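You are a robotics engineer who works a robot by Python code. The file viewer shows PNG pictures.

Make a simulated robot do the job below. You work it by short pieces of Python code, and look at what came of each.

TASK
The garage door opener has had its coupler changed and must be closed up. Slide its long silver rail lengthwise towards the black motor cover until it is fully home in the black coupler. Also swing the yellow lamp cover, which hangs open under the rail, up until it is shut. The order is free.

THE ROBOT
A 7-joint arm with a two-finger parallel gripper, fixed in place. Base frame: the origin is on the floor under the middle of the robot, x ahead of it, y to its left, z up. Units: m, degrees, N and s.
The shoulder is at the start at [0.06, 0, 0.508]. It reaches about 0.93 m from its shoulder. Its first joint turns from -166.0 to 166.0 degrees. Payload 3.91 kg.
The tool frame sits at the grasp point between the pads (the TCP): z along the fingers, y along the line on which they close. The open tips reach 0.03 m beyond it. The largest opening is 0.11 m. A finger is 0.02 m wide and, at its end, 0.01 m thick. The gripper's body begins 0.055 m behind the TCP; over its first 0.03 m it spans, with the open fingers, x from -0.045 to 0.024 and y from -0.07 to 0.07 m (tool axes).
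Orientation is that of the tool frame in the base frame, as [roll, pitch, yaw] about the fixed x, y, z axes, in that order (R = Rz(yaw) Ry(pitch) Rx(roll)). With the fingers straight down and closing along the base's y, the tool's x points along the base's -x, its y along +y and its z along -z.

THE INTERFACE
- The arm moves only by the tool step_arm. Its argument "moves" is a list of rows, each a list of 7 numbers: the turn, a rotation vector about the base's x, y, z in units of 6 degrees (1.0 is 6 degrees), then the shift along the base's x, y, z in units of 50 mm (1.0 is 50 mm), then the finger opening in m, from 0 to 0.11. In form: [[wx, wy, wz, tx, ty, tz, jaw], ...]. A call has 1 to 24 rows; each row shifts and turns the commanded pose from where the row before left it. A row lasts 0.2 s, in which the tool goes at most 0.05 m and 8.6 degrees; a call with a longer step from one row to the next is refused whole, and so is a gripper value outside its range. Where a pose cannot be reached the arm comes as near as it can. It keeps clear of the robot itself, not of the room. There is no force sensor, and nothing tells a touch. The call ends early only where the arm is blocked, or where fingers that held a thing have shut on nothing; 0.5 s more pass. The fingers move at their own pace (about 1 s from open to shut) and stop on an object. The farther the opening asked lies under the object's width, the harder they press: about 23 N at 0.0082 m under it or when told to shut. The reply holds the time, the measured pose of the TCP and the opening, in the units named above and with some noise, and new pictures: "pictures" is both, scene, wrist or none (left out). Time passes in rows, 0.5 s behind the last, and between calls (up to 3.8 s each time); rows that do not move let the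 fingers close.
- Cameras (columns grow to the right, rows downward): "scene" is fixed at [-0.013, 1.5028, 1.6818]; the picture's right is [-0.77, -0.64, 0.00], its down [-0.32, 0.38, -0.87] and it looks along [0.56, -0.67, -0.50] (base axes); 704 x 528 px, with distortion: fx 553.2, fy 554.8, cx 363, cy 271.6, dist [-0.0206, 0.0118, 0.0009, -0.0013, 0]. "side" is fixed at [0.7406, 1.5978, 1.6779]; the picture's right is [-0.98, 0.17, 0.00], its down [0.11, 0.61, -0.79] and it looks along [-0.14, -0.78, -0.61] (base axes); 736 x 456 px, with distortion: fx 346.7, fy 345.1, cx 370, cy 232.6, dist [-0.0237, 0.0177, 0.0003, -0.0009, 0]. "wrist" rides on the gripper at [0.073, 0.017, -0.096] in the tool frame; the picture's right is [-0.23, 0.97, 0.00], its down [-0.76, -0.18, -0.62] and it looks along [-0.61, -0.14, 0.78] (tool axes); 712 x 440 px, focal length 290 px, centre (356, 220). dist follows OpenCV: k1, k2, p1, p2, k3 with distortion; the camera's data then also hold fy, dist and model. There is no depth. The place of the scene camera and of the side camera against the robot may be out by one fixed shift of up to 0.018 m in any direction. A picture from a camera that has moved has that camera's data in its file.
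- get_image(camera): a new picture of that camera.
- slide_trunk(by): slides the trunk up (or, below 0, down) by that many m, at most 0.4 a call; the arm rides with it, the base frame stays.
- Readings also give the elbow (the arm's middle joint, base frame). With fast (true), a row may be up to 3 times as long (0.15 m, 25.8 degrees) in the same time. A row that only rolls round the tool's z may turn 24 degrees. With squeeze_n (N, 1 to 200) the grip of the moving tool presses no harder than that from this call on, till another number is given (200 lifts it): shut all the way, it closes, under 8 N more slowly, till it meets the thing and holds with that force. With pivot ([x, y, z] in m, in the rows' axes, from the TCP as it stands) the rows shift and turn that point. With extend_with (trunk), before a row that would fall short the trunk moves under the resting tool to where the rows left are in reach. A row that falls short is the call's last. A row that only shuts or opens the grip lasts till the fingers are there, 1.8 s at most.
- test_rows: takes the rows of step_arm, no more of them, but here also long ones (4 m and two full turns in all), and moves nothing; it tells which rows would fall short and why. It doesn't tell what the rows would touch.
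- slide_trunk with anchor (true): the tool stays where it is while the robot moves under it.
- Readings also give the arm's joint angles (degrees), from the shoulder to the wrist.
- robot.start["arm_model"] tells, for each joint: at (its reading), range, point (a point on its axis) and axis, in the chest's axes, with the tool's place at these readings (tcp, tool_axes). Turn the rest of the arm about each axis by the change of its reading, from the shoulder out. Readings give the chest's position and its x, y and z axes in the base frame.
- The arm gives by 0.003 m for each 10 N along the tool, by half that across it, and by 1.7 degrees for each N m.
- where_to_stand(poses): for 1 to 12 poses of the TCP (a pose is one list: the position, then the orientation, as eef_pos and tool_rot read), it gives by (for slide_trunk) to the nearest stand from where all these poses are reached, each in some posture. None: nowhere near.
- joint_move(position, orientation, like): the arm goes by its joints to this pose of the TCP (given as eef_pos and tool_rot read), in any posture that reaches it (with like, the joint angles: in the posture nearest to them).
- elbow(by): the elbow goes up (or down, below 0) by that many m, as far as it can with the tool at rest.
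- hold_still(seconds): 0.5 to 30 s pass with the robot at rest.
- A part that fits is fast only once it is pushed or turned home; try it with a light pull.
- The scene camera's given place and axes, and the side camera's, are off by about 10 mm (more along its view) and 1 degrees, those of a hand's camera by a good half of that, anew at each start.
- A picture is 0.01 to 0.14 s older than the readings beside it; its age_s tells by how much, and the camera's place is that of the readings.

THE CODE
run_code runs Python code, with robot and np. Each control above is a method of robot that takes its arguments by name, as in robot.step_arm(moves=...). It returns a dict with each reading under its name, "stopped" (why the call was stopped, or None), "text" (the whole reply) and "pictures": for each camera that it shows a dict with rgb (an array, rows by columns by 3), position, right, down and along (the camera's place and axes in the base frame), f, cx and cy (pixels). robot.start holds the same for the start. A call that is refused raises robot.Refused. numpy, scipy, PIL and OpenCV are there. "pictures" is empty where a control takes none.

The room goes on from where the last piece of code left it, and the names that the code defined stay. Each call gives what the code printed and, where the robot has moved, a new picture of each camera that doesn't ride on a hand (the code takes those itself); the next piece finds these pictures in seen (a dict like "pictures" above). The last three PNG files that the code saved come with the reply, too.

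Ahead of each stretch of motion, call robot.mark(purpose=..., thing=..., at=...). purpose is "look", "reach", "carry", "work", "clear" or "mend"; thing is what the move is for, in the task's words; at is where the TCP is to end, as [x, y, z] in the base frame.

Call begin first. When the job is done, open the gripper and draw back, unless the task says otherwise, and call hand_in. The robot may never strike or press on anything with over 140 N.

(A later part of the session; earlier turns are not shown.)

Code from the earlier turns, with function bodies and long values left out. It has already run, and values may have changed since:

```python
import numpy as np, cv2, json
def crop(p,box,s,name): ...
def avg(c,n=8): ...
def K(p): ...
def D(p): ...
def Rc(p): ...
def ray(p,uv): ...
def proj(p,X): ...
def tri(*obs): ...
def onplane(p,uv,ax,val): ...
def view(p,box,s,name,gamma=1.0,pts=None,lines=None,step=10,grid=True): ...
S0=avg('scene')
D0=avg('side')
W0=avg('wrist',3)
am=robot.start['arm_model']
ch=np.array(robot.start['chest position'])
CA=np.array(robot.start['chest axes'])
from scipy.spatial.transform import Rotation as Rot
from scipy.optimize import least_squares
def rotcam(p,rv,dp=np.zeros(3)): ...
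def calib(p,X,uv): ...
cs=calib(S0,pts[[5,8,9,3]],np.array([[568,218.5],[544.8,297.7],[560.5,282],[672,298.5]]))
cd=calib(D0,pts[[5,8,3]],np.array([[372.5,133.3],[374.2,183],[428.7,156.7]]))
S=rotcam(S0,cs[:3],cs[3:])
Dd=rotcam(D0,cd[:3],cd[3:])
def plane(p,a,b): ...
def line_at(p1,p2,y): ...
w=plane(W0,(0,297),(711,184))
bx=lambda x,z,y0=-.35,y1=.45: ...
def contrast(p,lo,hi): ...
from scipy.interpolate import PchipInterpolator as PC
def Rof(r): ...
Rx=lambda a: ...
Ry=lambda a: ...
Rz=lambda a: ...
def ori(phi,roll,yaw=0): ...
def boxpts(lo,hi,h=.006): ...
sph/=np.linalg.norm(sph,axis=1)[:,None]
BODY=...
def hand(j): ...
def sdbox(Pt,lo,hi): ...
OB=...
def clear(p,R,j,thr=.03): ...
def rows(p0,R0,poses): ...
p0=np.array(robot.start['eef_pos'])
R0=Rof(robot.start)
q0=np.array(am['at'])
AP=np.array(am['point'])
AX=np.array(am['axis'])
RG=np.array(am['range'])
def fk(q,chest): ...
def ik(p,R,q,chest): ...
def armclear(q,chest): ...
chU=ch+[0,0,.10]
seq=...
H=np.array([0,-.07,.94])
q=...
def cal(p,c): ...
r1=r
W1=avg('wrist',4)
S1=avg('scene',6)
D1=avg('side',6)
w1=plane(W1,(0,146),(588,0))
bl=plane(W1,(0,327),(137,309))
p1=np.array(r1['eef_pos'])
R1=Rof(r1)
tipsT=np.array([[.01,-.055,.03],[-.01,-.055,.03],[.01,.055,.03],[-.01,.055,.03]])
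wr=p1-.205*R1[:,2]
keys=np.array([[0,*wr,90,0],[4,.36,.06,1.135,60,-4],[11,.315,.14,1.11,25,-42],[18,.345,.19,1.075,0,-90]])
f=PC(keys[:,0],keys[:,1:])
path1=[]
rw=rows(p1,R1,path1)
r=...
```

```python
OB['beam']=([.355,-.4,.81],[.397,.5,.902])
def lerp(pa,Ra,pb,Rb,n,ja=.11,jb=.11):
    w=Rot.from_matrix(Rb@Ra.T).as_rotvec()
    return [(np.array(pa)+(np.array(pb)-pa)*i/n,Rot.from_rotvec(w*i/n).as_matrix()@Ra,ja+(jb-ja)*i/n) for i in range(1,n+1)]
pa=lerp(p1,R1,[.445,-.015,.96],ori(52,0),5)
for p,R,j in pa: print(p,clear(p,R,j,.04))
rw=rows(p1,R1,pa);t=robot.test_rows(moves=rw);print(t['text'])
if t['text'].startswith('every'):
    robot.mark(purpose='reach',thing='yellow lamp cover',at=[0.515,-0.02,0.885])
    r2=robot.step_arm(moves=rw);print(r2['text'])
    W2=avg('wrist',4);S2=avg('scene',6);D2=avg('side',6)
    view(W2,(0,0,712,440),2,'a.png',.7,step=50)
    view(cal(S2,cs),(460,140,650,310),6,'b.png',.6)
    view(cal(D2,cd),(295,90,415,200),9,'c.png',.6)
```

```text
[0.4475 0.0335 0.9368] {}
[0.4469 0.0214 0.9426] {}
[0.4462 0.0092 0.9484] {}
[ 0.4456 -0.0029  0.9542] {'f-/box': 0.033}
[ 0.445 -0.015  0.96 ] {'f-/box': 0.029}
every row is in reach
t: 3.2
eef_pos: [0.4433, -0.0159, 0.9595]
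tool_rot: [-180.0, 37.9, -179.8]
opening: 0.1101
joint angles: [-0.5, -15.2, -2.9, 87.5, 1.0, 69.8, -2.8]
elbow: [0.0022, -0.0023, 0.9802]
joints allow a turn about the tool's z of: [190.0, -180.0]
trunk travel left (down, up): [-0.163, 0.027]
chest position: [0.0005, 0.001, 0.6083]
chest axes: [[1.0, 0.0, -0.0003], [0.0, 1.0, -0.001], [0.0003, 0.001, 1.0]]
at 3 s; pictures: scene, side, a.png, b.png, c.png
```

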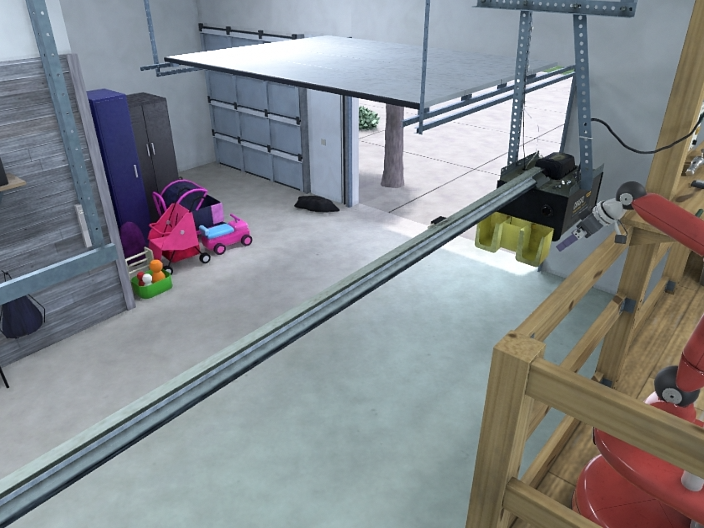

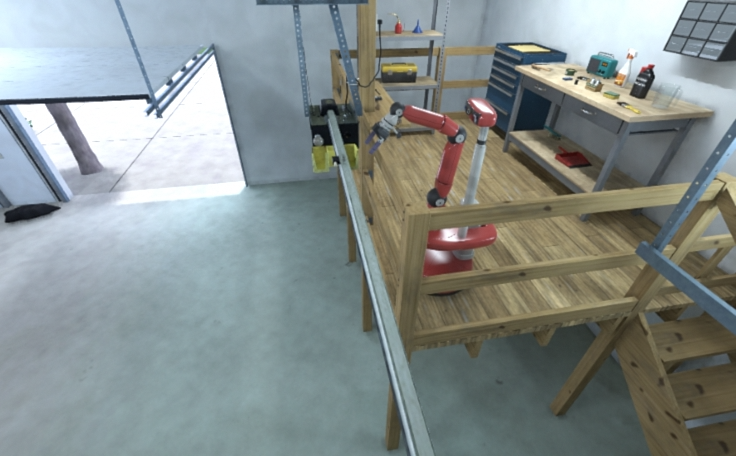

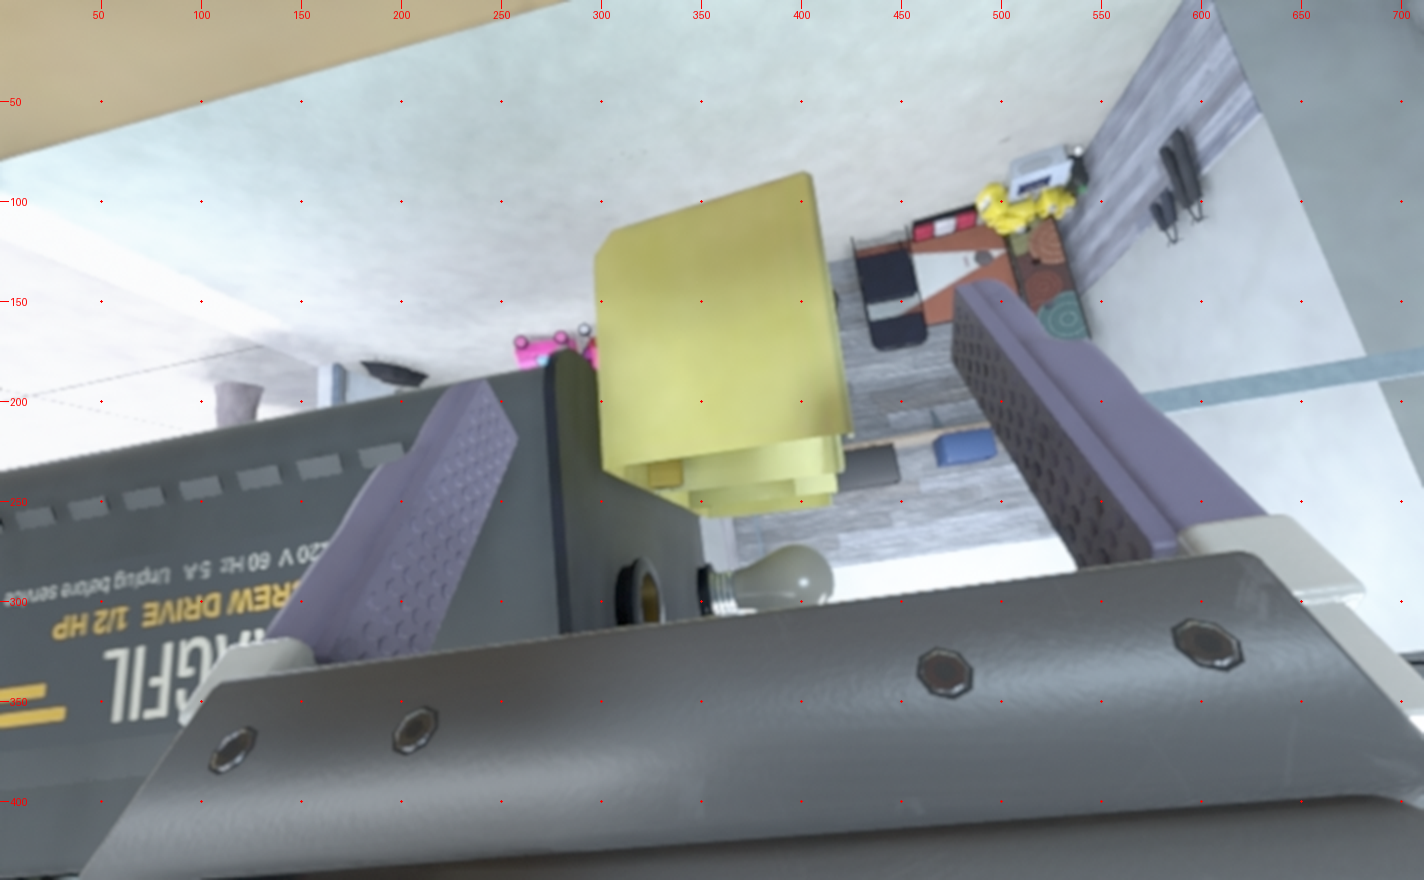

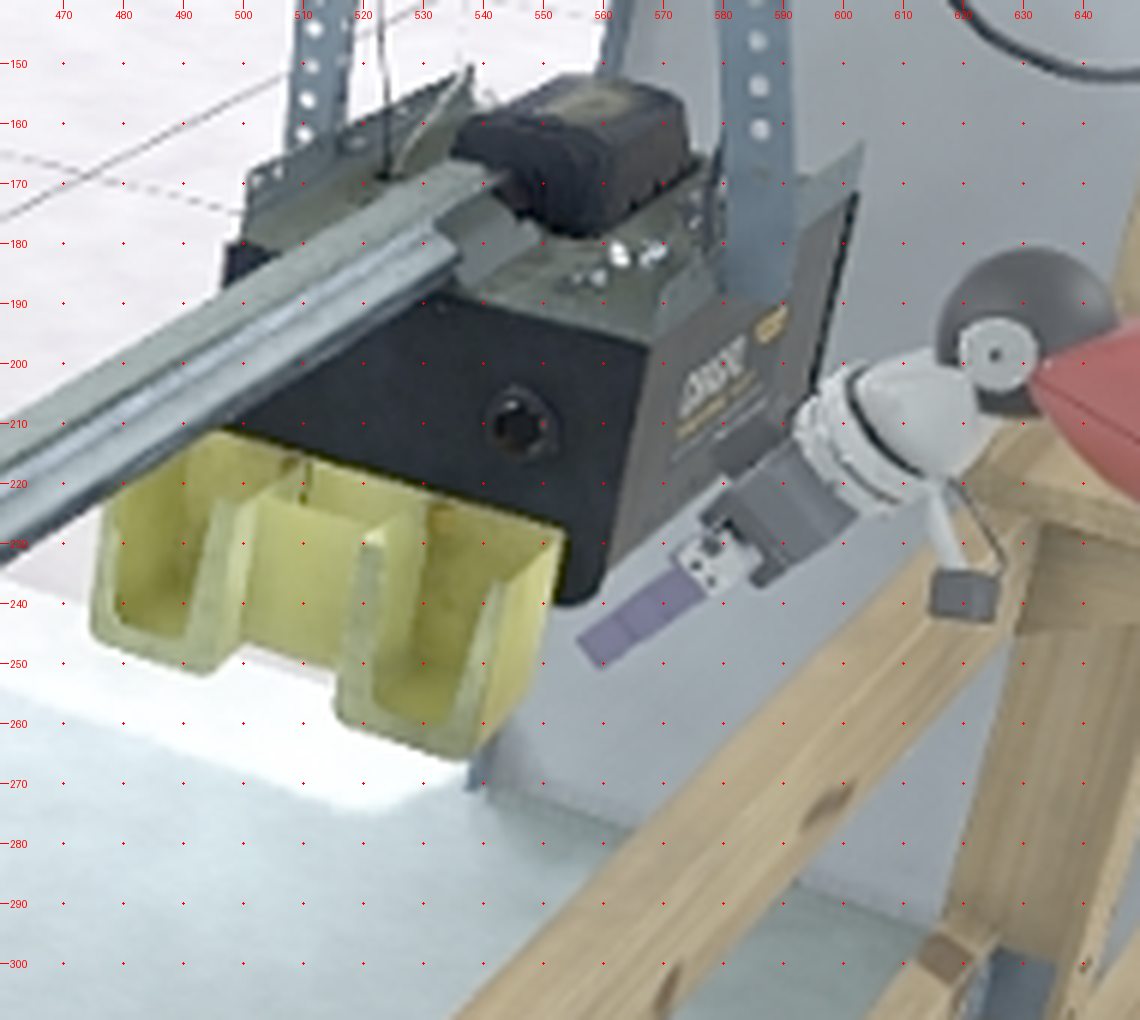

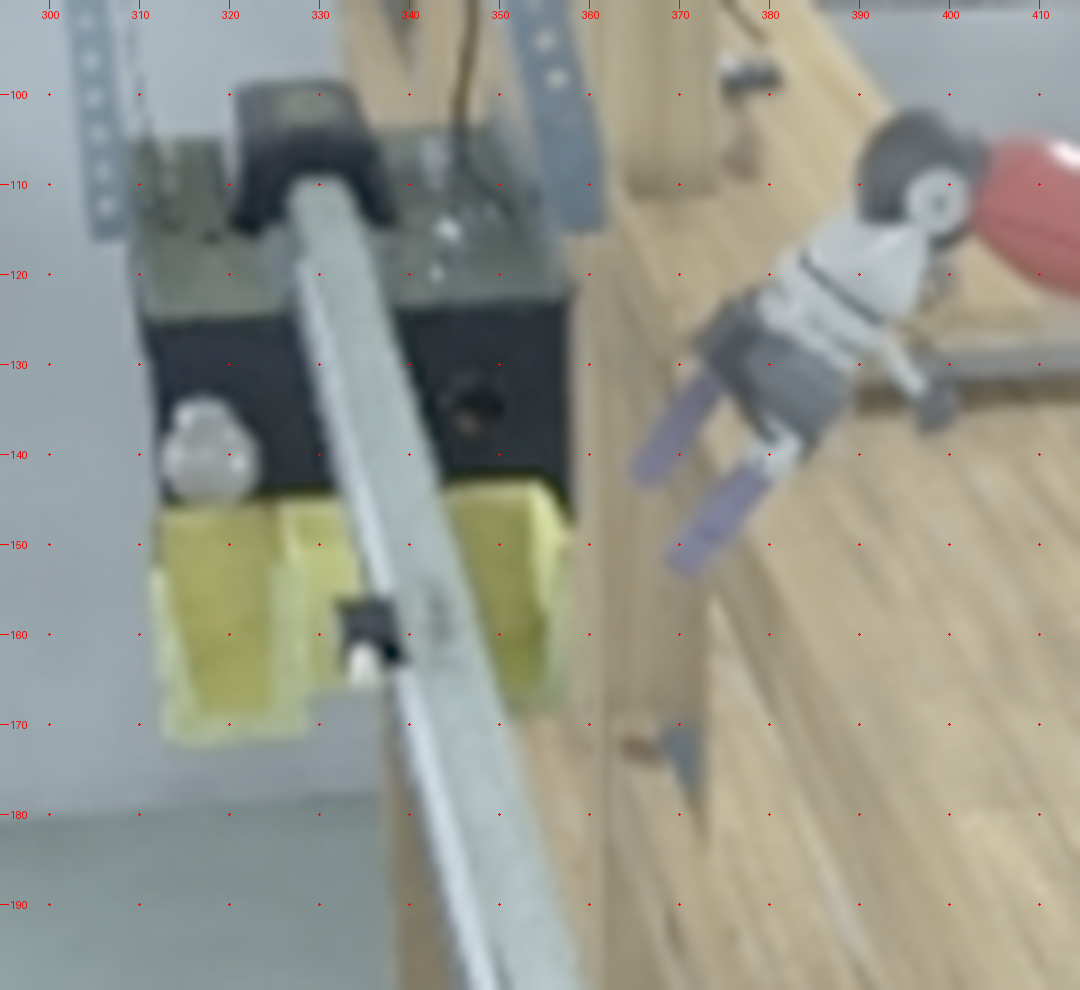

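```python
view(W2,(220,70,500,320),4.5,'a.png',.55,step=20)
view(W1,(200,120,520,340),4,'b.png',.8,step=20)
view(cal(S2,cs),(525,190,635,275),11,'c.png',.6,step=5)
```

```text
at 3 s; pictures: a.png, b.png, c.png
```

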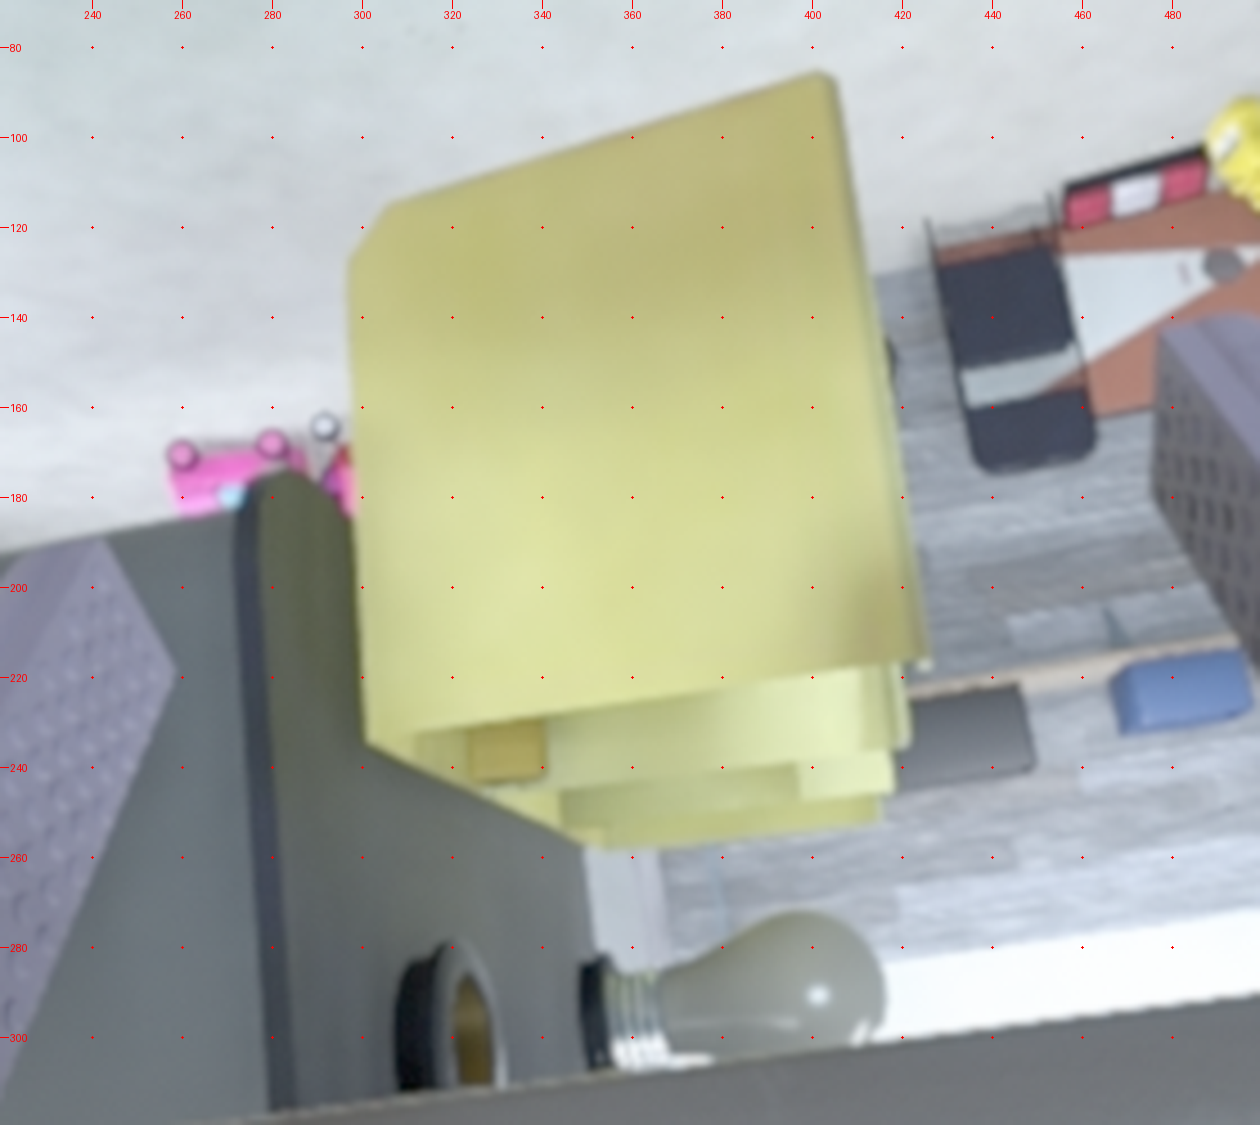

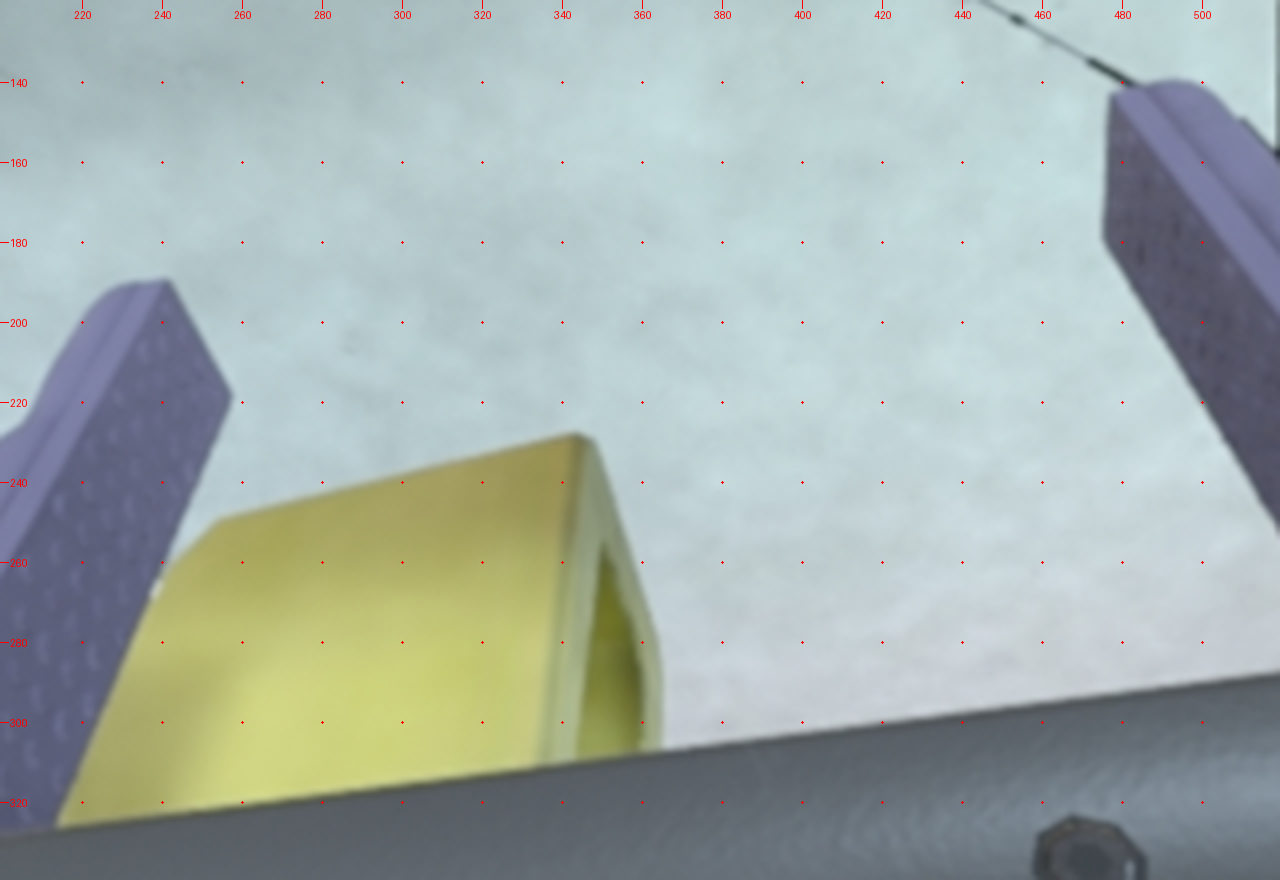

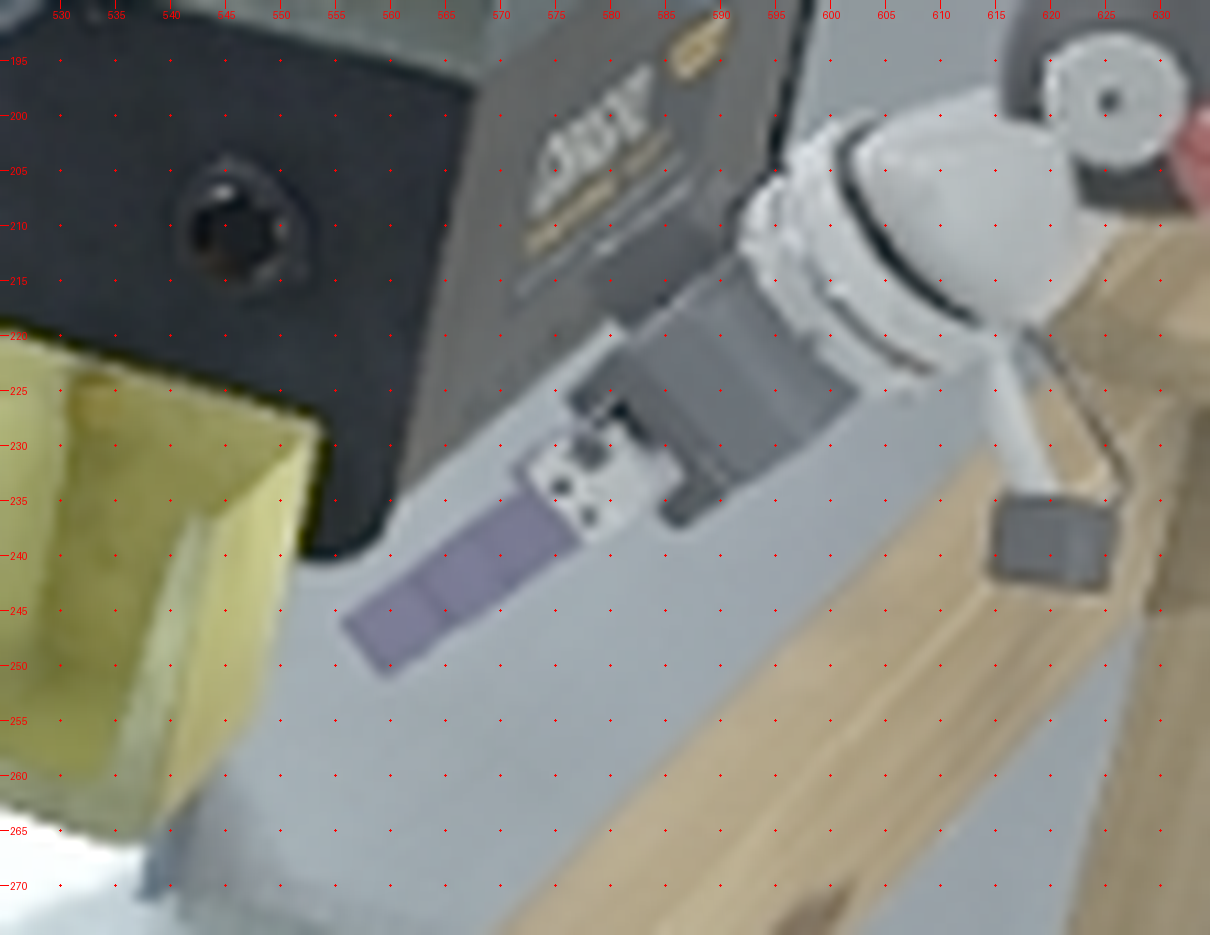

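```python
p2=np.array(r2['eef_pos']);R2=Rof(r2)
TP=[(p0,R0),(p1,R1),(p2,R2)];WS=[W0,W1,W2]
cpos=np.array([.073,.017,-.096])
CR=Rot.from_matrix([R.T@Rc(Wk).T for (p,R),Wk in zip(TP,WS)]).mean().as_matrix()
print(CR.T,[R.T@(Wk['position']-p) for (p,R),Wk in zip(TP,WS)])
def wcam(Wk,R,c): return rotcam(Wk,R@c[:3],R@c[3:6])
feat={'A':[('w1',345,228),('w2',402.5,86),('s',538.5,265.5),('d',357,168.5)],
 'B':[('w1',254,249.5),('w2',306,115)],
 'C':[('w1',240,263),('w2',297,128),('s',547.5,254.5)],
 'Hn':[('w2',301,234.5),('s',553.7,228),('d',354.8,143)],
 'Fn':[('w2',425.5,216),('s',543.3,236.5),('d',358,149)],
 'Hf':[('w2',351,258.5),('d',312,146.5)],
 'Ff':[('w2',415.5,252.5),('d',311.3,153)],
 'F2':[('w2',421.5,235.5),('s',521,229.5)],
 'F3':[('w2',418,245.5),('s',496.5,223),('d',326.5,152)],
 'wheel1':[('w2',260,170.5),('s',247,240.5)],'wheel2':[('w2',280,168),('s',220,249)],
 'sock':[('w2',325,303),('s',545.3,210.3),('d',347.3,134.7)],
 'bulb':[('w2',397.5,291),('d',318,140.5)]}
names=list(feat)
def cams(v): return {'s':cal(S0,v[:6]),'d':cal(D0,v[6:12]),**{f'w{i}':wcam(WS[i],TP[i][1],v[12:18]) for i in range(len(WS))}}
c0=cams(np.r_[cs,cd,np.zeros(6)])
X0=np.array([tri(*[(c0[c],(u,v)) for c,u,v in feat[n]])[0] for n in names])
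T=lambda i,x:TP[i][0]+TP[i][1]@np.array(x)
known=[('s',T(0,[0,.06,.03]),(544.8,297.7)),('s',T(1,[0,.06,.03]),(551,269)),('s',T(1,[0,-.058,.03]),(567.2,253.6)),('s',T(2,[0,.06,.03]),(557.5,248.6)),
 ('d',T(0,[0,.06,.03]),(374.2,183)),('d',T(1,[0,.06,.03]),(374.5,165)),('d',T(1,[0,-.058,.03]),(370.5,154.5)),('d',T(2,[0,.06,.03]),(369.8,152.8)),('d',T(2,[0,-.058,.03]),(365.6,143)),
 ('s',T(0,[0,0,-.205]),(568,218.5)),('s',T(1,[0,0,-.205]),(575,185)),('s',T(2,[0,0,-.205]),(630.7,195)),
 ('d',T(0,[0,0,-.205]),(372.5,133.3)),('d',T(1,[0,0,-.205]),(372.8,112)),('d',T(2,[0,0,-.205]),(397.2,109.5))]
tipuv=np.array([(241.5,189),(258,218.5),(477,142.5),(475,179.5)])
def res(v):
    c=cams(v);X=v[18:].reshape(-1,3);r=[]
    for n,x in zip(names,X):
        for cc,u,vv in feat[n]: r+=list((proj(c[cc],x)[0]-(u,vv))/(2 if cc[0]=='w' else .7))
    for cc,x,uv in known: r+=list((proj(c[cc],x)[0]-uv)/.7)
    for i in range(3): r+=list((proj(c[f'w{i}'],tipsT@TP[i][1].T+TP[i][0])-tipuv).ravel()/4)
    r+=list(v[:18]/np.r_[[.012]*3,[.012]*3,[.012]*3,[.012]*3,[.008]*3,[.006]*3])
    return np.array(r)
sol=least_squares(res,np.r_[cs,cd,np.zeros(6),X0.ravel()],loss='soft_l1',x_scale='jac')
v=sol.x;print(v[:18].reshape(3,6),np.abs(sol.fun).max(),np.sqrt((sol.fun**2).mean()))
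for n,x in zip(names,v[18:].reshape(-1,3)): print(n,x)
C=cams(v);cs2,cd2,cw=v[:6],v[6:12],v[12:18]
b0=plane(C['w0'],(0,297),(711,184));b1=plane(C['w1'],(0,146),(588,0));b2=plane(C['w2'],(0,79.5),(283,0))
print('beam',line_at(b0,b1,0),line_at(b1,b2,0))
l1=plane(C['w1'],(0,327),(137,309));l2=plane(C['w2'],(0,235),(272,183))
print('box low',line_at(l1,l2,-.1), line_at(plane(C['s'],(561.3,234.3),(579,219)),l2,-.1))
e2=plane(C['w2'],(277,190),(285,315));es=plane(C['s'],(567.5,198),(561,233))
for z in [.92,1.0]: print('box front edge',np.linalg.solve(np.array([e2[0],es[0],[0,0,1]]),[e2[1],es[1],z]))
for uv in [(277,183),(279,177),(285,174),(292,177),(298,186)]: print(uv,onplane(C['w2'],uv,1,-.072))
for uv in [(553,240.6),(557,240),(560,236)]: print(uv,onplane(C['s'],uv,1,-.072))
print('cam housing',R2.T@(tri((C['s'],(620.3,238.8)),(C['d'],(398.5,134.7)))[0]-p2),R1.T@(tri((C['s'],(594.8,225.5)),(C['d'],(390,132)))[0]-p1))
```

```text
[[-0.2284  0.9736 -0.0019]
 [-0.7611 -0.1798 -0.6233]
 [-0.6071 -0.1409  0.782 ]] [array([ 0.0726,  0.0175, -0.0937]), array([ 0.0726,  0.0197, -0.094 ]), array([ 0.0748,  0.0187, -0.0954])]
[[ 0.0004  0.008   0.001   0.0013 -0.0034 -0.0031]
 [ 0.0042  0.0062  0.     -0.0026  0.0009 -0.0034]
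 [-0.0003 -0.0022 -0.0056 -0.0018 -0.003   0.0054]] 2.9503484300782445 0.5120356992581294
A [0.5177 0.0206 0.8464]
B [ 0.5197 -0.0546  0.8504]
C [ 0.5252 -0.0654  0.8557]
Hn [ 0.5207 -0.0674  0.9415]
Fn [0.5172 0.0178 0.9449]
Hf [ 0.7369 -0.0731  0.9373]
Ff [0.7434 0.0171 0.943 ]
F2 [0.5903 0.0182 0.9453]
F3 [0.6721 0.0186 0.943 ]
wheel1 [ 5.087  -2.3537 -1.4911]
wheel2 [ 5.1395 -1.977  -1.4788]
sock [ 0.5571 -0.0663  0.9902]
bulb [ 0.7054 -0.015   0.9906]
beam [0.397 0.    0.895] [0.3966 0.     0.8979]
box low [ 0.5117 -0.1     0.9026] [ 0.5119 -0.1     0.9025]
box front edge [ 0.4975 -0.0726  0.92  ]
box front edge [ 0.4994 -0.0744  1.    ]
(277, 183) [ 0.4971 -0.072   0.9102]
(279, 177) [ 0.5012 -0.072   0.9045]
(285, 174) [ 0.5122 -0.072   0.8979]
(292, 177) [ 0.5258 -0.072   0.8949]
(298, 186) [ 0.5374 -0.072   0.8981]
(553, 240.6) [ 0.5174 -0.072   0.8977]
(557, 240) [ 0.5054 -0.072   0.9037]
(560, 236) [ 0.4987 -0.072   0.9198]
cam housing [ 0.0793  0.0193 -0.1152] [ 0.08    0.0173 -0.1132]
at 3 s; pictures: none, as the robot has not moved
```

```python
H=np.array([0,-.072,.943])
BODY['cam']=np.vstack([sph*.018+[.080,.018,-.113],np.linspace([.035,.008,-.145],[.08,.019,-.135],8)])
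def hand(j):
    d=dict(BODY)
    for s,n in [(1,'f+'),(-1,'f-')]:
        d[n]=np.vstack([boxpts([-.01,j/2,.008],[.01,j/2+.01,.03],.003),boxpts([-.01,j/2,-.035],[.01,j/2+.014,.008],.004),boxpts([-.012,j/2,-.055],[.012,j/2+.015,-.033])])*[1,s,1]
    return d
def sd_motor(W):
    q=np.abs(W[:,[0,2]]-[.625,.897+.1])-[.127-.02,.1-.02]
    d=np.linalg.norm(np.maximum(q,0),axis=1)+np.minimum(q.max(1),0)-.02
    q=np.c_[d,W[:,1]+.072,W[:,2]-1.062]
    return np.linalg.norm(np.maximum(q,0),axis=1)+np.minimum(q.max(1),0)
def sd_cover(W,th): return sdbox((W-H)@Rx(th)+H,[.518,-.066,.847],[.745,.02,.944])
OB['beam']=([.355,-.4,.81],[.397,.5,.899])
def clear(p,R,j,th=0,thr=.025):
    out={}
    for n,Q in hand(j).items():
        W=Q@R.T+p
        for o,d in [('beam',sdbox(W,*OB['beam'])),('rail',sdbox(W,*OB['rail'])),('box',sd_motor(W)),('cover',sd_cover(W,th))]:
            if d.min()<thr: out[n+'/'+o]=round(float(d.min()),3)
    return out
TIP=np.array([0,.055,.03]);FP=hand(.11)['f+']
def swing(th,lag,ph,tx,b,roll,gap=0):
    R=Rx(th-lag)@ori(ph,roll)
    tip=H+Rx(th)@np.array([tx,0,-b]);p=tip-R@TIP
    L=(FP@R.T+p-H)@Rx(th);m=(L[:,0]>.519)&(L[:,2]>-.09)
    return p+Rx(th)@np.array([0,.006-L[m,1].max()-gap,0]),R
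K_=np.array([[0,0,44,.535,.093,-180,.009],[10,9,43,.535,.092,-180,0],[20,16,41,.535,.086,-180,0],[45,17,32,.540,.072,-180,0],[70,8,21,.547,.068,-180,0],[90,0,12,.55,.068,-180,0]])
fs=PC(K_[:,0],K_[:,1:])
for th in [0,5,10,15,20,25,30,35,40,50,60,70,80,90]:
    p,R=swing(th,*fs(th));print(th,p,clear(p,R,.11,th))
p,R=swing(0,*fs(0))
for s in [.02,.04,.06,.08]: print(s,p-s*R[:,2],clear(p-s*R[:,2],R,.11))
```

```text
0 [ 0.5134 -0.02    0.8708] {'body/beam': 0.016, 'body/box': 0.007, 'wrist/beam': 0.023, 'cam/box': 0.018, 'f+/box': 0.005, 'f+/cover': 0.009, 'f-/cover': 0.015}
5 [ 0.5133 -0.0081  0.8716] {'body/beam': 0.015, 'body/box': 0.01, 'wrist/beam': 0.023, 'f+/box': 0.005, 'f+/cover': 0.003, 'f-/cover': 0.019}
10 [0.5131 0.0003 0.8741] {'body/beam': 0.016, 'body/box': 0.016, 'wrist/beam': 0.023, 'f+/box': 0.005, 'f+/cover': -0.0, 'f-/cover': 0.02}
15 [0.5128 0.0052 0.8781] {'body/beam': 0.016, 'body/box': 0.02, 'wrist/beam': 0.025, 'f+/box': 0.007, 'f+/cover': -0.0, 'f-/cover': 0.019}
20 [0.5124 0.0095 0.8852] {'body/beam': 0.018, 'body/box': 0.023, 'f+/box': 0.01, 'f+/cover': 0.0, 'f-/cover': 0.017}
25 [0.5122 0.0138 0.8947] {'body/beam': 0.02, 'body/box': 0.024, 'f+/box': 0.013, 'f+/cover': -0.001, 'f-/cover': 0.017}
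30 [0.5125 0.0163 0.9043] {'body/beam': 0.022, 'body/box': 0.024, 'f+/box': 0.014, 'f+/cover': -0.001, 'f-/cover': 0.016}
35 [0.5131 0.0174 0.9135] {'body/beam': 0.024, 'body/box': 0.024, 'f+/box': 0.015, 'f+/cover': -0.0, 'f-/cover': 0.015}
40 [0.5139 0.0185 0.9226] {'body/box': 0.024, 'cam/box': 0.023, 'f+/box': 0.016, 'f+/cover': 0.0, 'f-/cover': 0.014}
50 [0.5153 0.0193 0.9399] {'body/box': 0.025, 'cam/box': 0.023, 'f+/box': 0.019, 'f+/cover': 0.0, 'f-/cover': 0.014}
60 [0.5173 0.0159 0.9589] {'f+/box': 0.023, 'f+/cover': -0.0, 'f-/cover': 0.016}
70 [0.519  0.0093 0.9762] {'f+/cover': -0.0, 'f-/cover': 0.019}
80 [0.52   0.0009 0.9912] {'f+/cover': -0.0, 'f-/cover': 0.022}
90 [ 0.5207 -0.0102  1.004 ] {'f+/cover': 0.0, 'f-/cover': 0.024}
0.02 [ 0.499  -0.02    0.8847] {'body/beam': 0.016, 'body/box': 0.022, 'cam/box': 0.024, 'f+/box': 0.006, 'f+/cover': 0.009, 'f-/cover': 0.015}
0.04 [ 0.4846 -0.02    0.8986] {'body/beam': 0.016, 'f+/box': 0.006, 'f+/cover': 0.01, 'f-/cover': 0.016}
0.06 [ 0.4703 -0.02    0.9125] {'body/beam': 0.02, 'f+/box': 0.006, 'f+/cover': 0.021, 'f-/cover': 0.024}
0.08 [ 0.4559 -0.02    0.9264] {'f+/box': 0.014}
at 3 s; pictures: none, as the robot has not moved
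```

```python
pG,RG_=swing(0,*fs(0));pPre=pG-.085*RG_[:,2]
N=22
kk=np.array([[0,*p2,52.1],[7,.436,-.012,.978,49],[13,.436,-.012,.980,46],[22,*pPre,44]])
f=PC(kk[:,0],kk[:,1:]);pa=[]
for i in range(1,N+1):
    k=f(i);pa.append((k[:3],ori(k[3],-180*i/N),.11))
rw=rows(p2,R2,pa)
for (p,R,j),r in zip(pa,rw): print(p,round(np.linalg.norm(r[:3])*6,1),clear(p,R,j))
print(robot.test_rows(moves=rw)['text'])
full=pa[1::2]+[(pG,RG_,.11)]+[(*swing(th,*fs(th)),.11) for th in range(10,100,10)]
print(robot.test_rows(moves=rows(p2,R2,full))['text'])
```

```text
[ 0.4417 -0.0151  0.9633] 8.0 {'f-/box': 0.023}
[ 0.4402 -0.0143  0.9669] 8.2 {'f-/box': 0.017}
[ 0.4389 -0.0135  0.9702] 8.2 {'f-/box': 0.013}
[ 0.4377 -0.0129  0.973 ] 8.2 {'f-/box': 0.012}
[ 0.4368 -0.0124  0.9753] 8.2 {'f-/box': 0.014}
[ 0.4362 -0.0121  0.977 ] 8.2 {'f-/box': 0.014}
[ 0.436 -0.012  0.978] 8.2 {'f+/beam': 0.022, 'f-/box': 0.017}
[ 0.436  -0.012   0.9786] 8.2 {'f+/beam': 0.019, 'f-/box': 0.024}
[ 0.436 -0.012  0.979] 8.2 {'f+/beam': 0.018}
[ 0.436  -0.012   0.9794] 8.2 {'f+/beam': 0.018}
[ 0.436  -0.012   0.9797] 8.2 {'f+/beam': 0.019}
[ 0.436  -0.012   0.9799] 8.2 {'f+/beam': 0.018}
[ 0.436 -0.012  0.98 ] 8.2 {'f+/beam': 0.019}
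[ 0.4363 -0.0121  0.9792] 8.2 {'f+/beam': 0.021}
[ 0.4371 -0.0125  0.9768] 8.2 {'f+/beam': 0.023}
[ 0.4383 -0.0131  0.9731] 8.2 {}
[ 0.4399 -0.0139  0.9681] 8.2 {}
[ 0.4419 -0.0149  0.962 ] 8.2 {}
[ 0.4442 -0.016   0.955 ] 8.2 {}
[ 0.4467 -0.0173  0.9472] 8.2 {}
[ 0.4494 -0.0186  0.9388] 8.2 {}
[ 0.4523 -0.02    0.9299] 8.2 {'f+/box': 0.017}
every row is in reach
every row is in reach
at 3 s; pictures: scene, side
```

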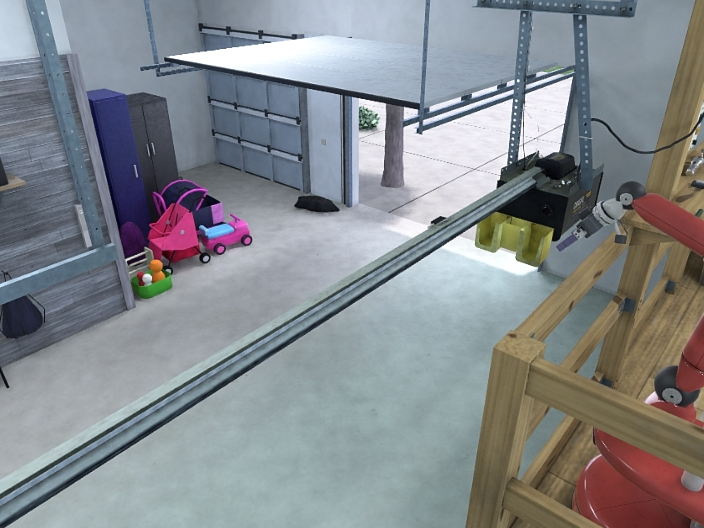

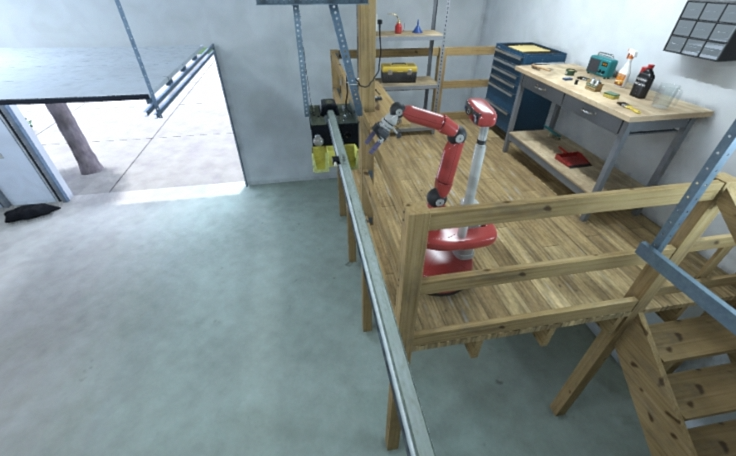

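```python
robot.mark(purpose='reach',thing='yellow lamp cover',at=[float(x) for x in pG])
r3=robot.step_arm(moves=rw);print(r3['text'])
p3=np.array(r3['eef_pos']);R3=Rof(r3)
W3=avg('wrist',4);S3=avg('scene',4);D3=avg('side',4)
FX=dict(zip(names,v[18:].reshape(-1,3)))
cov=np.array([FX[n] for n in ['A','B','C','Hn','Fn']])
view(wcam(W3,R3,cw),(0,0,712,440),2,'a.png',.6,step=50,pts=cov,lines=[([.397,-.1,.898],[.397,.1,.898]),([.498,-.073,.917],[.498,-.073,1.0])])
view(cal(S3,cs2),(460,140,650,310),6,'b.png',.6)
view(cal(D3,cd2),(295,90,415,200),9,'c.png',.6)
```

```text
t: 8.0
eef_pos: [0.4509, -0.0188, 0.9316]
tool_rot: [-179.7, -45.6, -0.2]
opening: 0.1101
joint angles: [-38.2, -22.9, -25.6, 98.8, -20.2, 57.4, -165.6]
elbow: [-0.0201, -0.0856, 0.9644]
joints allow a turn about the tool's z of: [290.0, -40.0]
trunk travel left (down, up): [-0.163, 0.027]
chest position: [0.0004, 0.0007, 0.6083]
chest axes: [[1.0, 0.0, -0.0002], [0.0, 1.0, -0.0005], [0.0002, 0.0005, 1.0]]
at 8 s; pictures: scene, side, a.png, b.png, c.png
```

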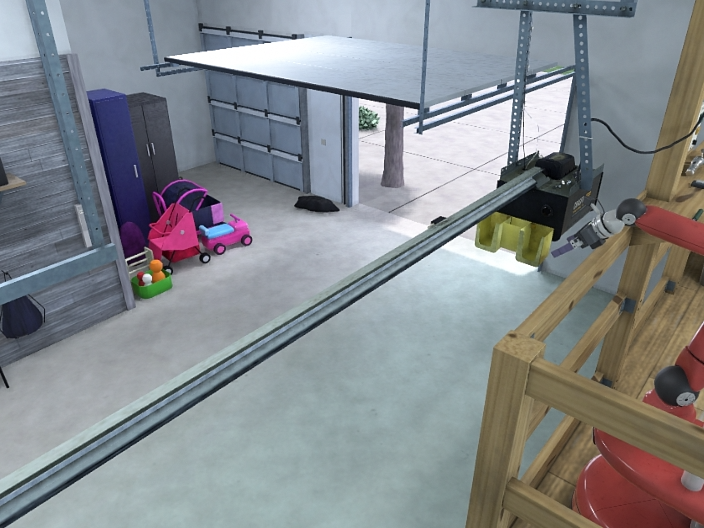

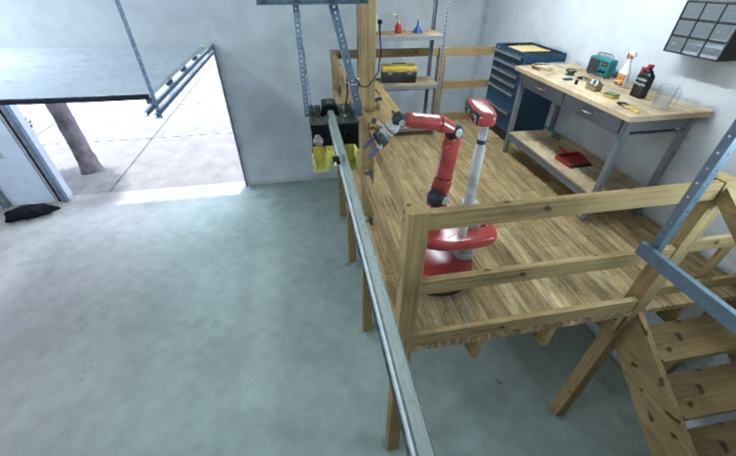

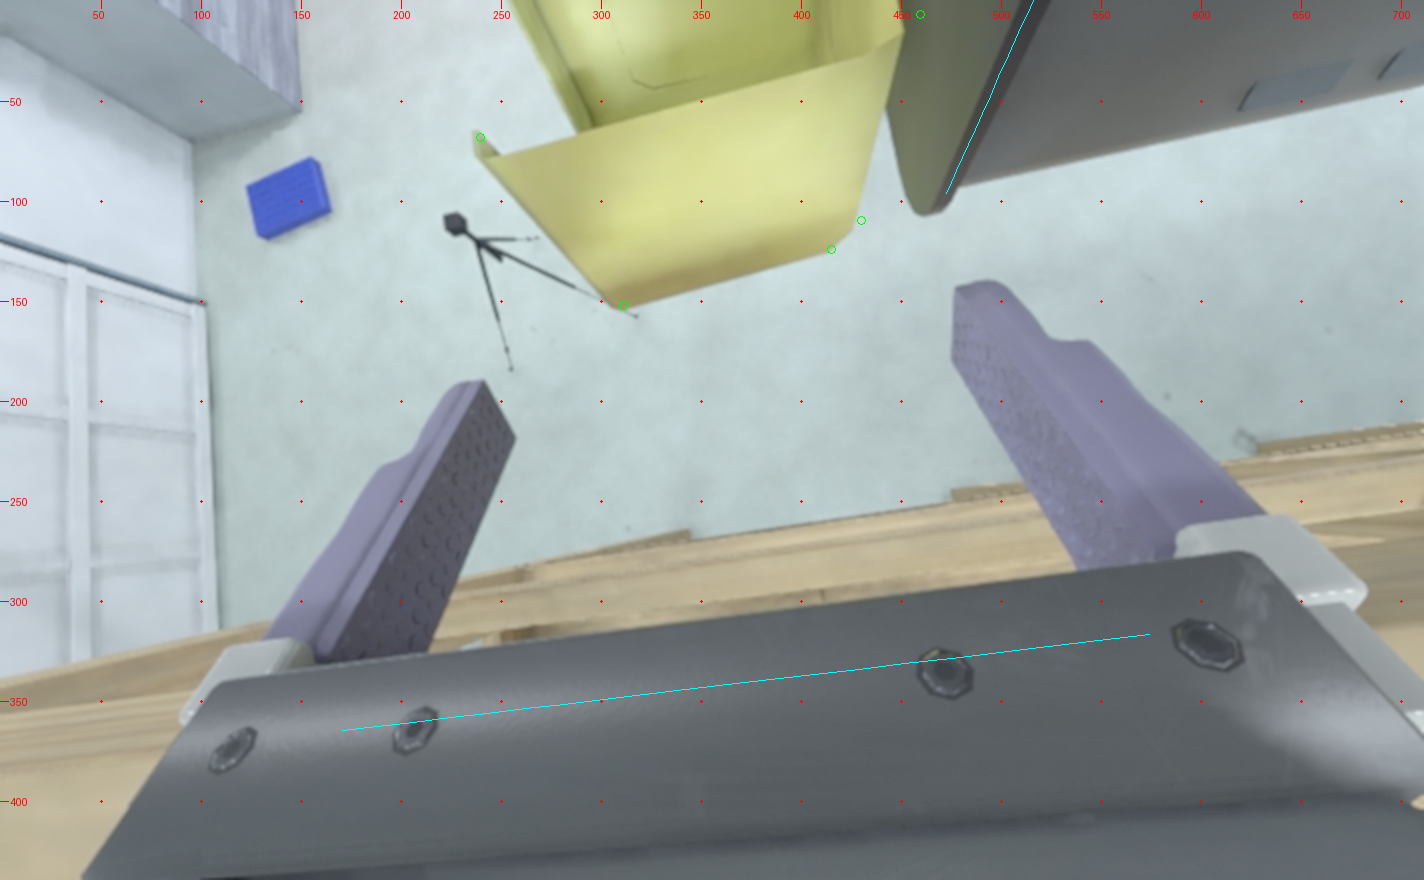

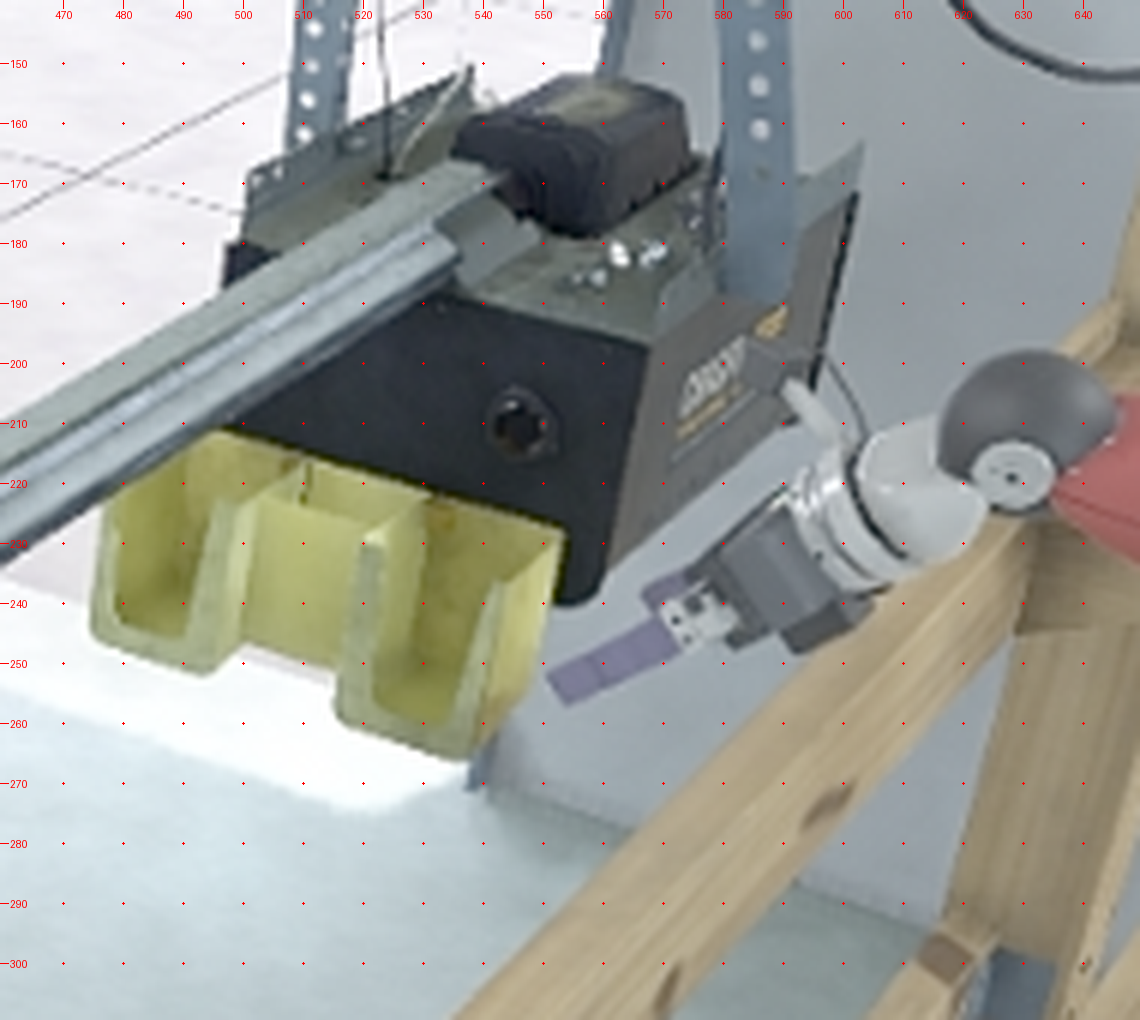

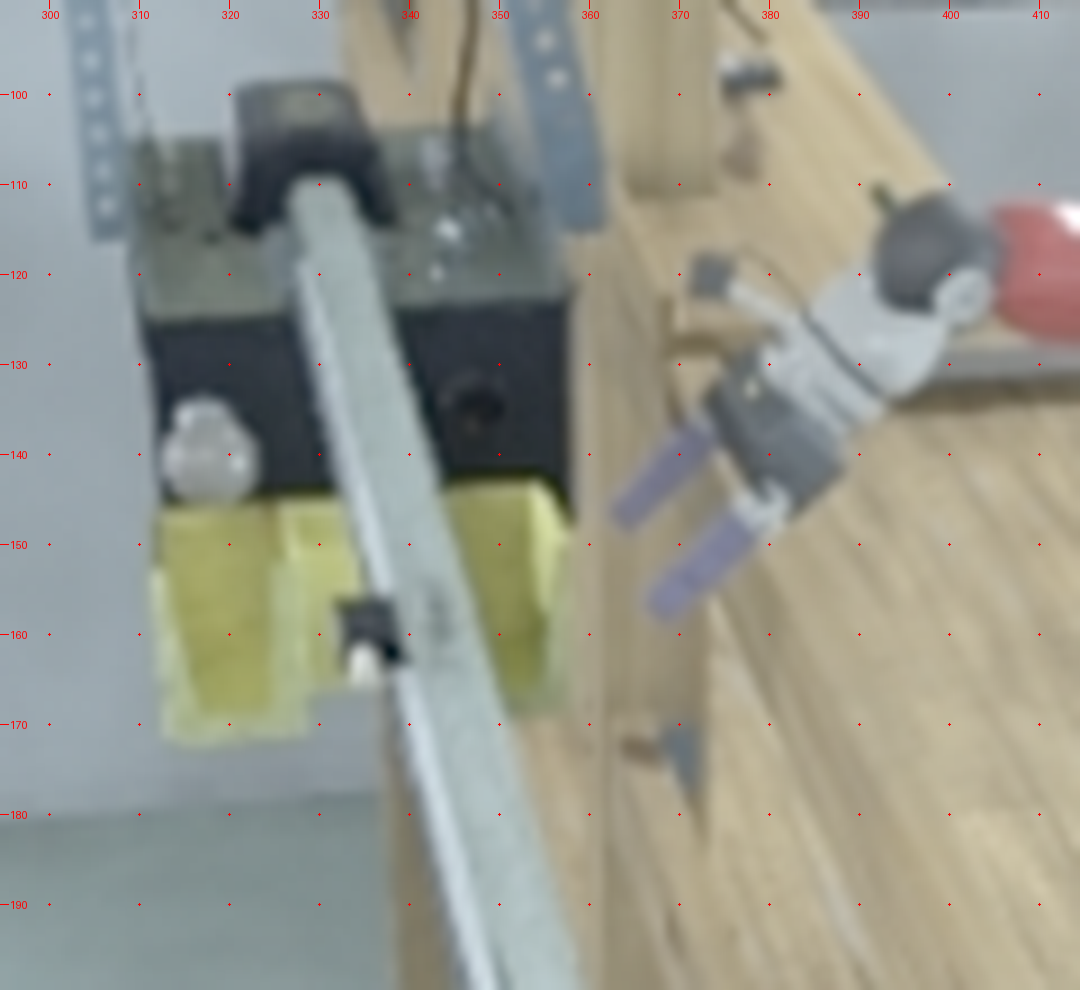

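```python
TP.append((p3,R3));WS.append(W3)
for n,uv in dict(A=(309,154),B=(417,124),C=(426,114),Hn=(451,17),Fn=(238,70)).items(): feat[n].append(('w3',*uv))
known+=[('s',T(3,[0,-.06,.03]),(552.3,254.8)),('d',T(3,[0,-.06,.03]),(367.5,157.5)),('d',T(3,[0,.058,.03]),(363.6,147.5)),('s',T(3,[0,0,-.205]),(631,212.3)),('d',T(3,[0,0,-.205]),(399,118.2))]
sol=least_squares(res,v,loss='soft_l1',x_scale='jac');v=sol.x
print(v[:18].reshape(3,6),np.abs(sol.fun).max())
FX=dict(zip(names,v[18:].reshape(-1,3)));print(FX)
C=cams(v);cs2,cd2,cw=v[:6],v[6:12],v[12:18]
b0=plane(C['w0'],(0,297),(711,184));b1=plane(C['w1'],(0,146),(588,0));b2=plane(C['w2'],(0,79.5),(283,0))
print('beam',line_at(b0,b1,0),line_at(b1,b2,0))
e2=plane(C['w2'],(277,190),(285,315));e3=plane(C['w3'],(469,98),(513,0));es=plane(C['s'],(567.5,198),(561,233))
for z in [.92,.96]: print('box front edge',np.linalg.solve(np.array([e2[0],e3[0],[0,0,1]]),[e2[1],e3[1],z]),np.linalg.solve(np.array([e2[0],es[0],[0,0,1]]),[e2[1],es[1],z]))
n_=RG_[:,0]
for c,uvs in [('w2',[(277,183),(279,177),(285,174)]),('s',[(553,240.6),(557,240),(560,236)]),('w3',[(469,98),(465,105),(459,107),(454,100)])]:
    for uv in uvs:
        X=onplane(C[c],uv,1,-.072);print(c,uv,X,'gap over finger',round((X-pG)@n_-.01,4))
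print(fk(np.array(r3['joint angles']),np.array(r3['chest position']))[0],p3,pPre)
```

```text
[[ 0.0008  0.0097 -0.0002  0.0038 -0.0027 -0.0015]
 [ 0.0045  0.0057 -0.0009 -0.0021 -0.0008 -0.0038]
 [-0.0018 -0.0014 -0.0052 -0.0016 -0.0027  0.0051]] 2.7497044238582804
{'A': array([0.5168, 0.0214, 0.8469]), 'B': array([ 0.5212, -0.0559,  0.8484]), 'C': array([ 0.5228, -0.0631,  0.8567]), 'Hn': array([ 0.518 , -0.0646,  0.9417]), 'Fn': array([0.5168, 0.0183, 0.9451]), 'Hf': array([ 0.7362, -0.0725,  0.9372]), 'Ff': array([0.7428, 0.0176, 0.943 ]), 'F2': array([0.5896, 0.0187, 0.9454]), 'F3': array([0.6714, 0.0191, 0.943 ]), 'wheel1': array([ 5.0267, -2.3183, -1.4661]), 'wheel2': array([ 5.0827, -1.9479, -1.4561]), 'sock': array([ 0.5565, -0.0658,  0.9901]), 'bulb': array([ 0.7048, -0.0145,  0.9905])}
beam [0.3966 0.     0.8953] [0.3962 0.     0.8978]
box front edge [ 0.4995 -0.0731  0.92  ] [ 0.4967 -0.0719  0.92  ]
box front edge [ 0.5    -0.0739  0.96  ] [ 0.4977 -0.0729  0.96  ]
w2 (277, 183) [ 0.4979 -0.072   0.9095] gap over finger 0.0071
w2 (279, 177) [ 0.502  -0.072   0.9037] gap over finger 0.0057
w2 (285, 174) [ 0.5132 -0.072   0.897 ] gap over finger 0.0087
s (553, 240.6) [ 0.5167 -0.072   0.8977] gap over finger 0.0116
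s (557, 240) [ 0.5047 -0.072   0.9037] gap over finger 0.0076
s (560, 236) [ 0.4981 -0.072   0.9198] gap over finger 0.0146
w3 (469, 98) [ 0.4979 -0.072   0.9168] gap over finger 0.0122
w3 (465, 105) [ 0.4986 -0.072   0.9092] gap over finger 0.0073
w3 (459, 107) [ 0.5029 -0.072   0.8991] gap over finger 0.0031
w3 (454, 100) [ 0.51   -0.072   0.8931] gap over finger 0.0036
[ 0.4508 -0.0189  0.9309] [ 0.4509 -0.0188  0.9316] [ 0.4523 -0.02    0.9299]
at 8 s; pictures: none, as the robot has not moved
```

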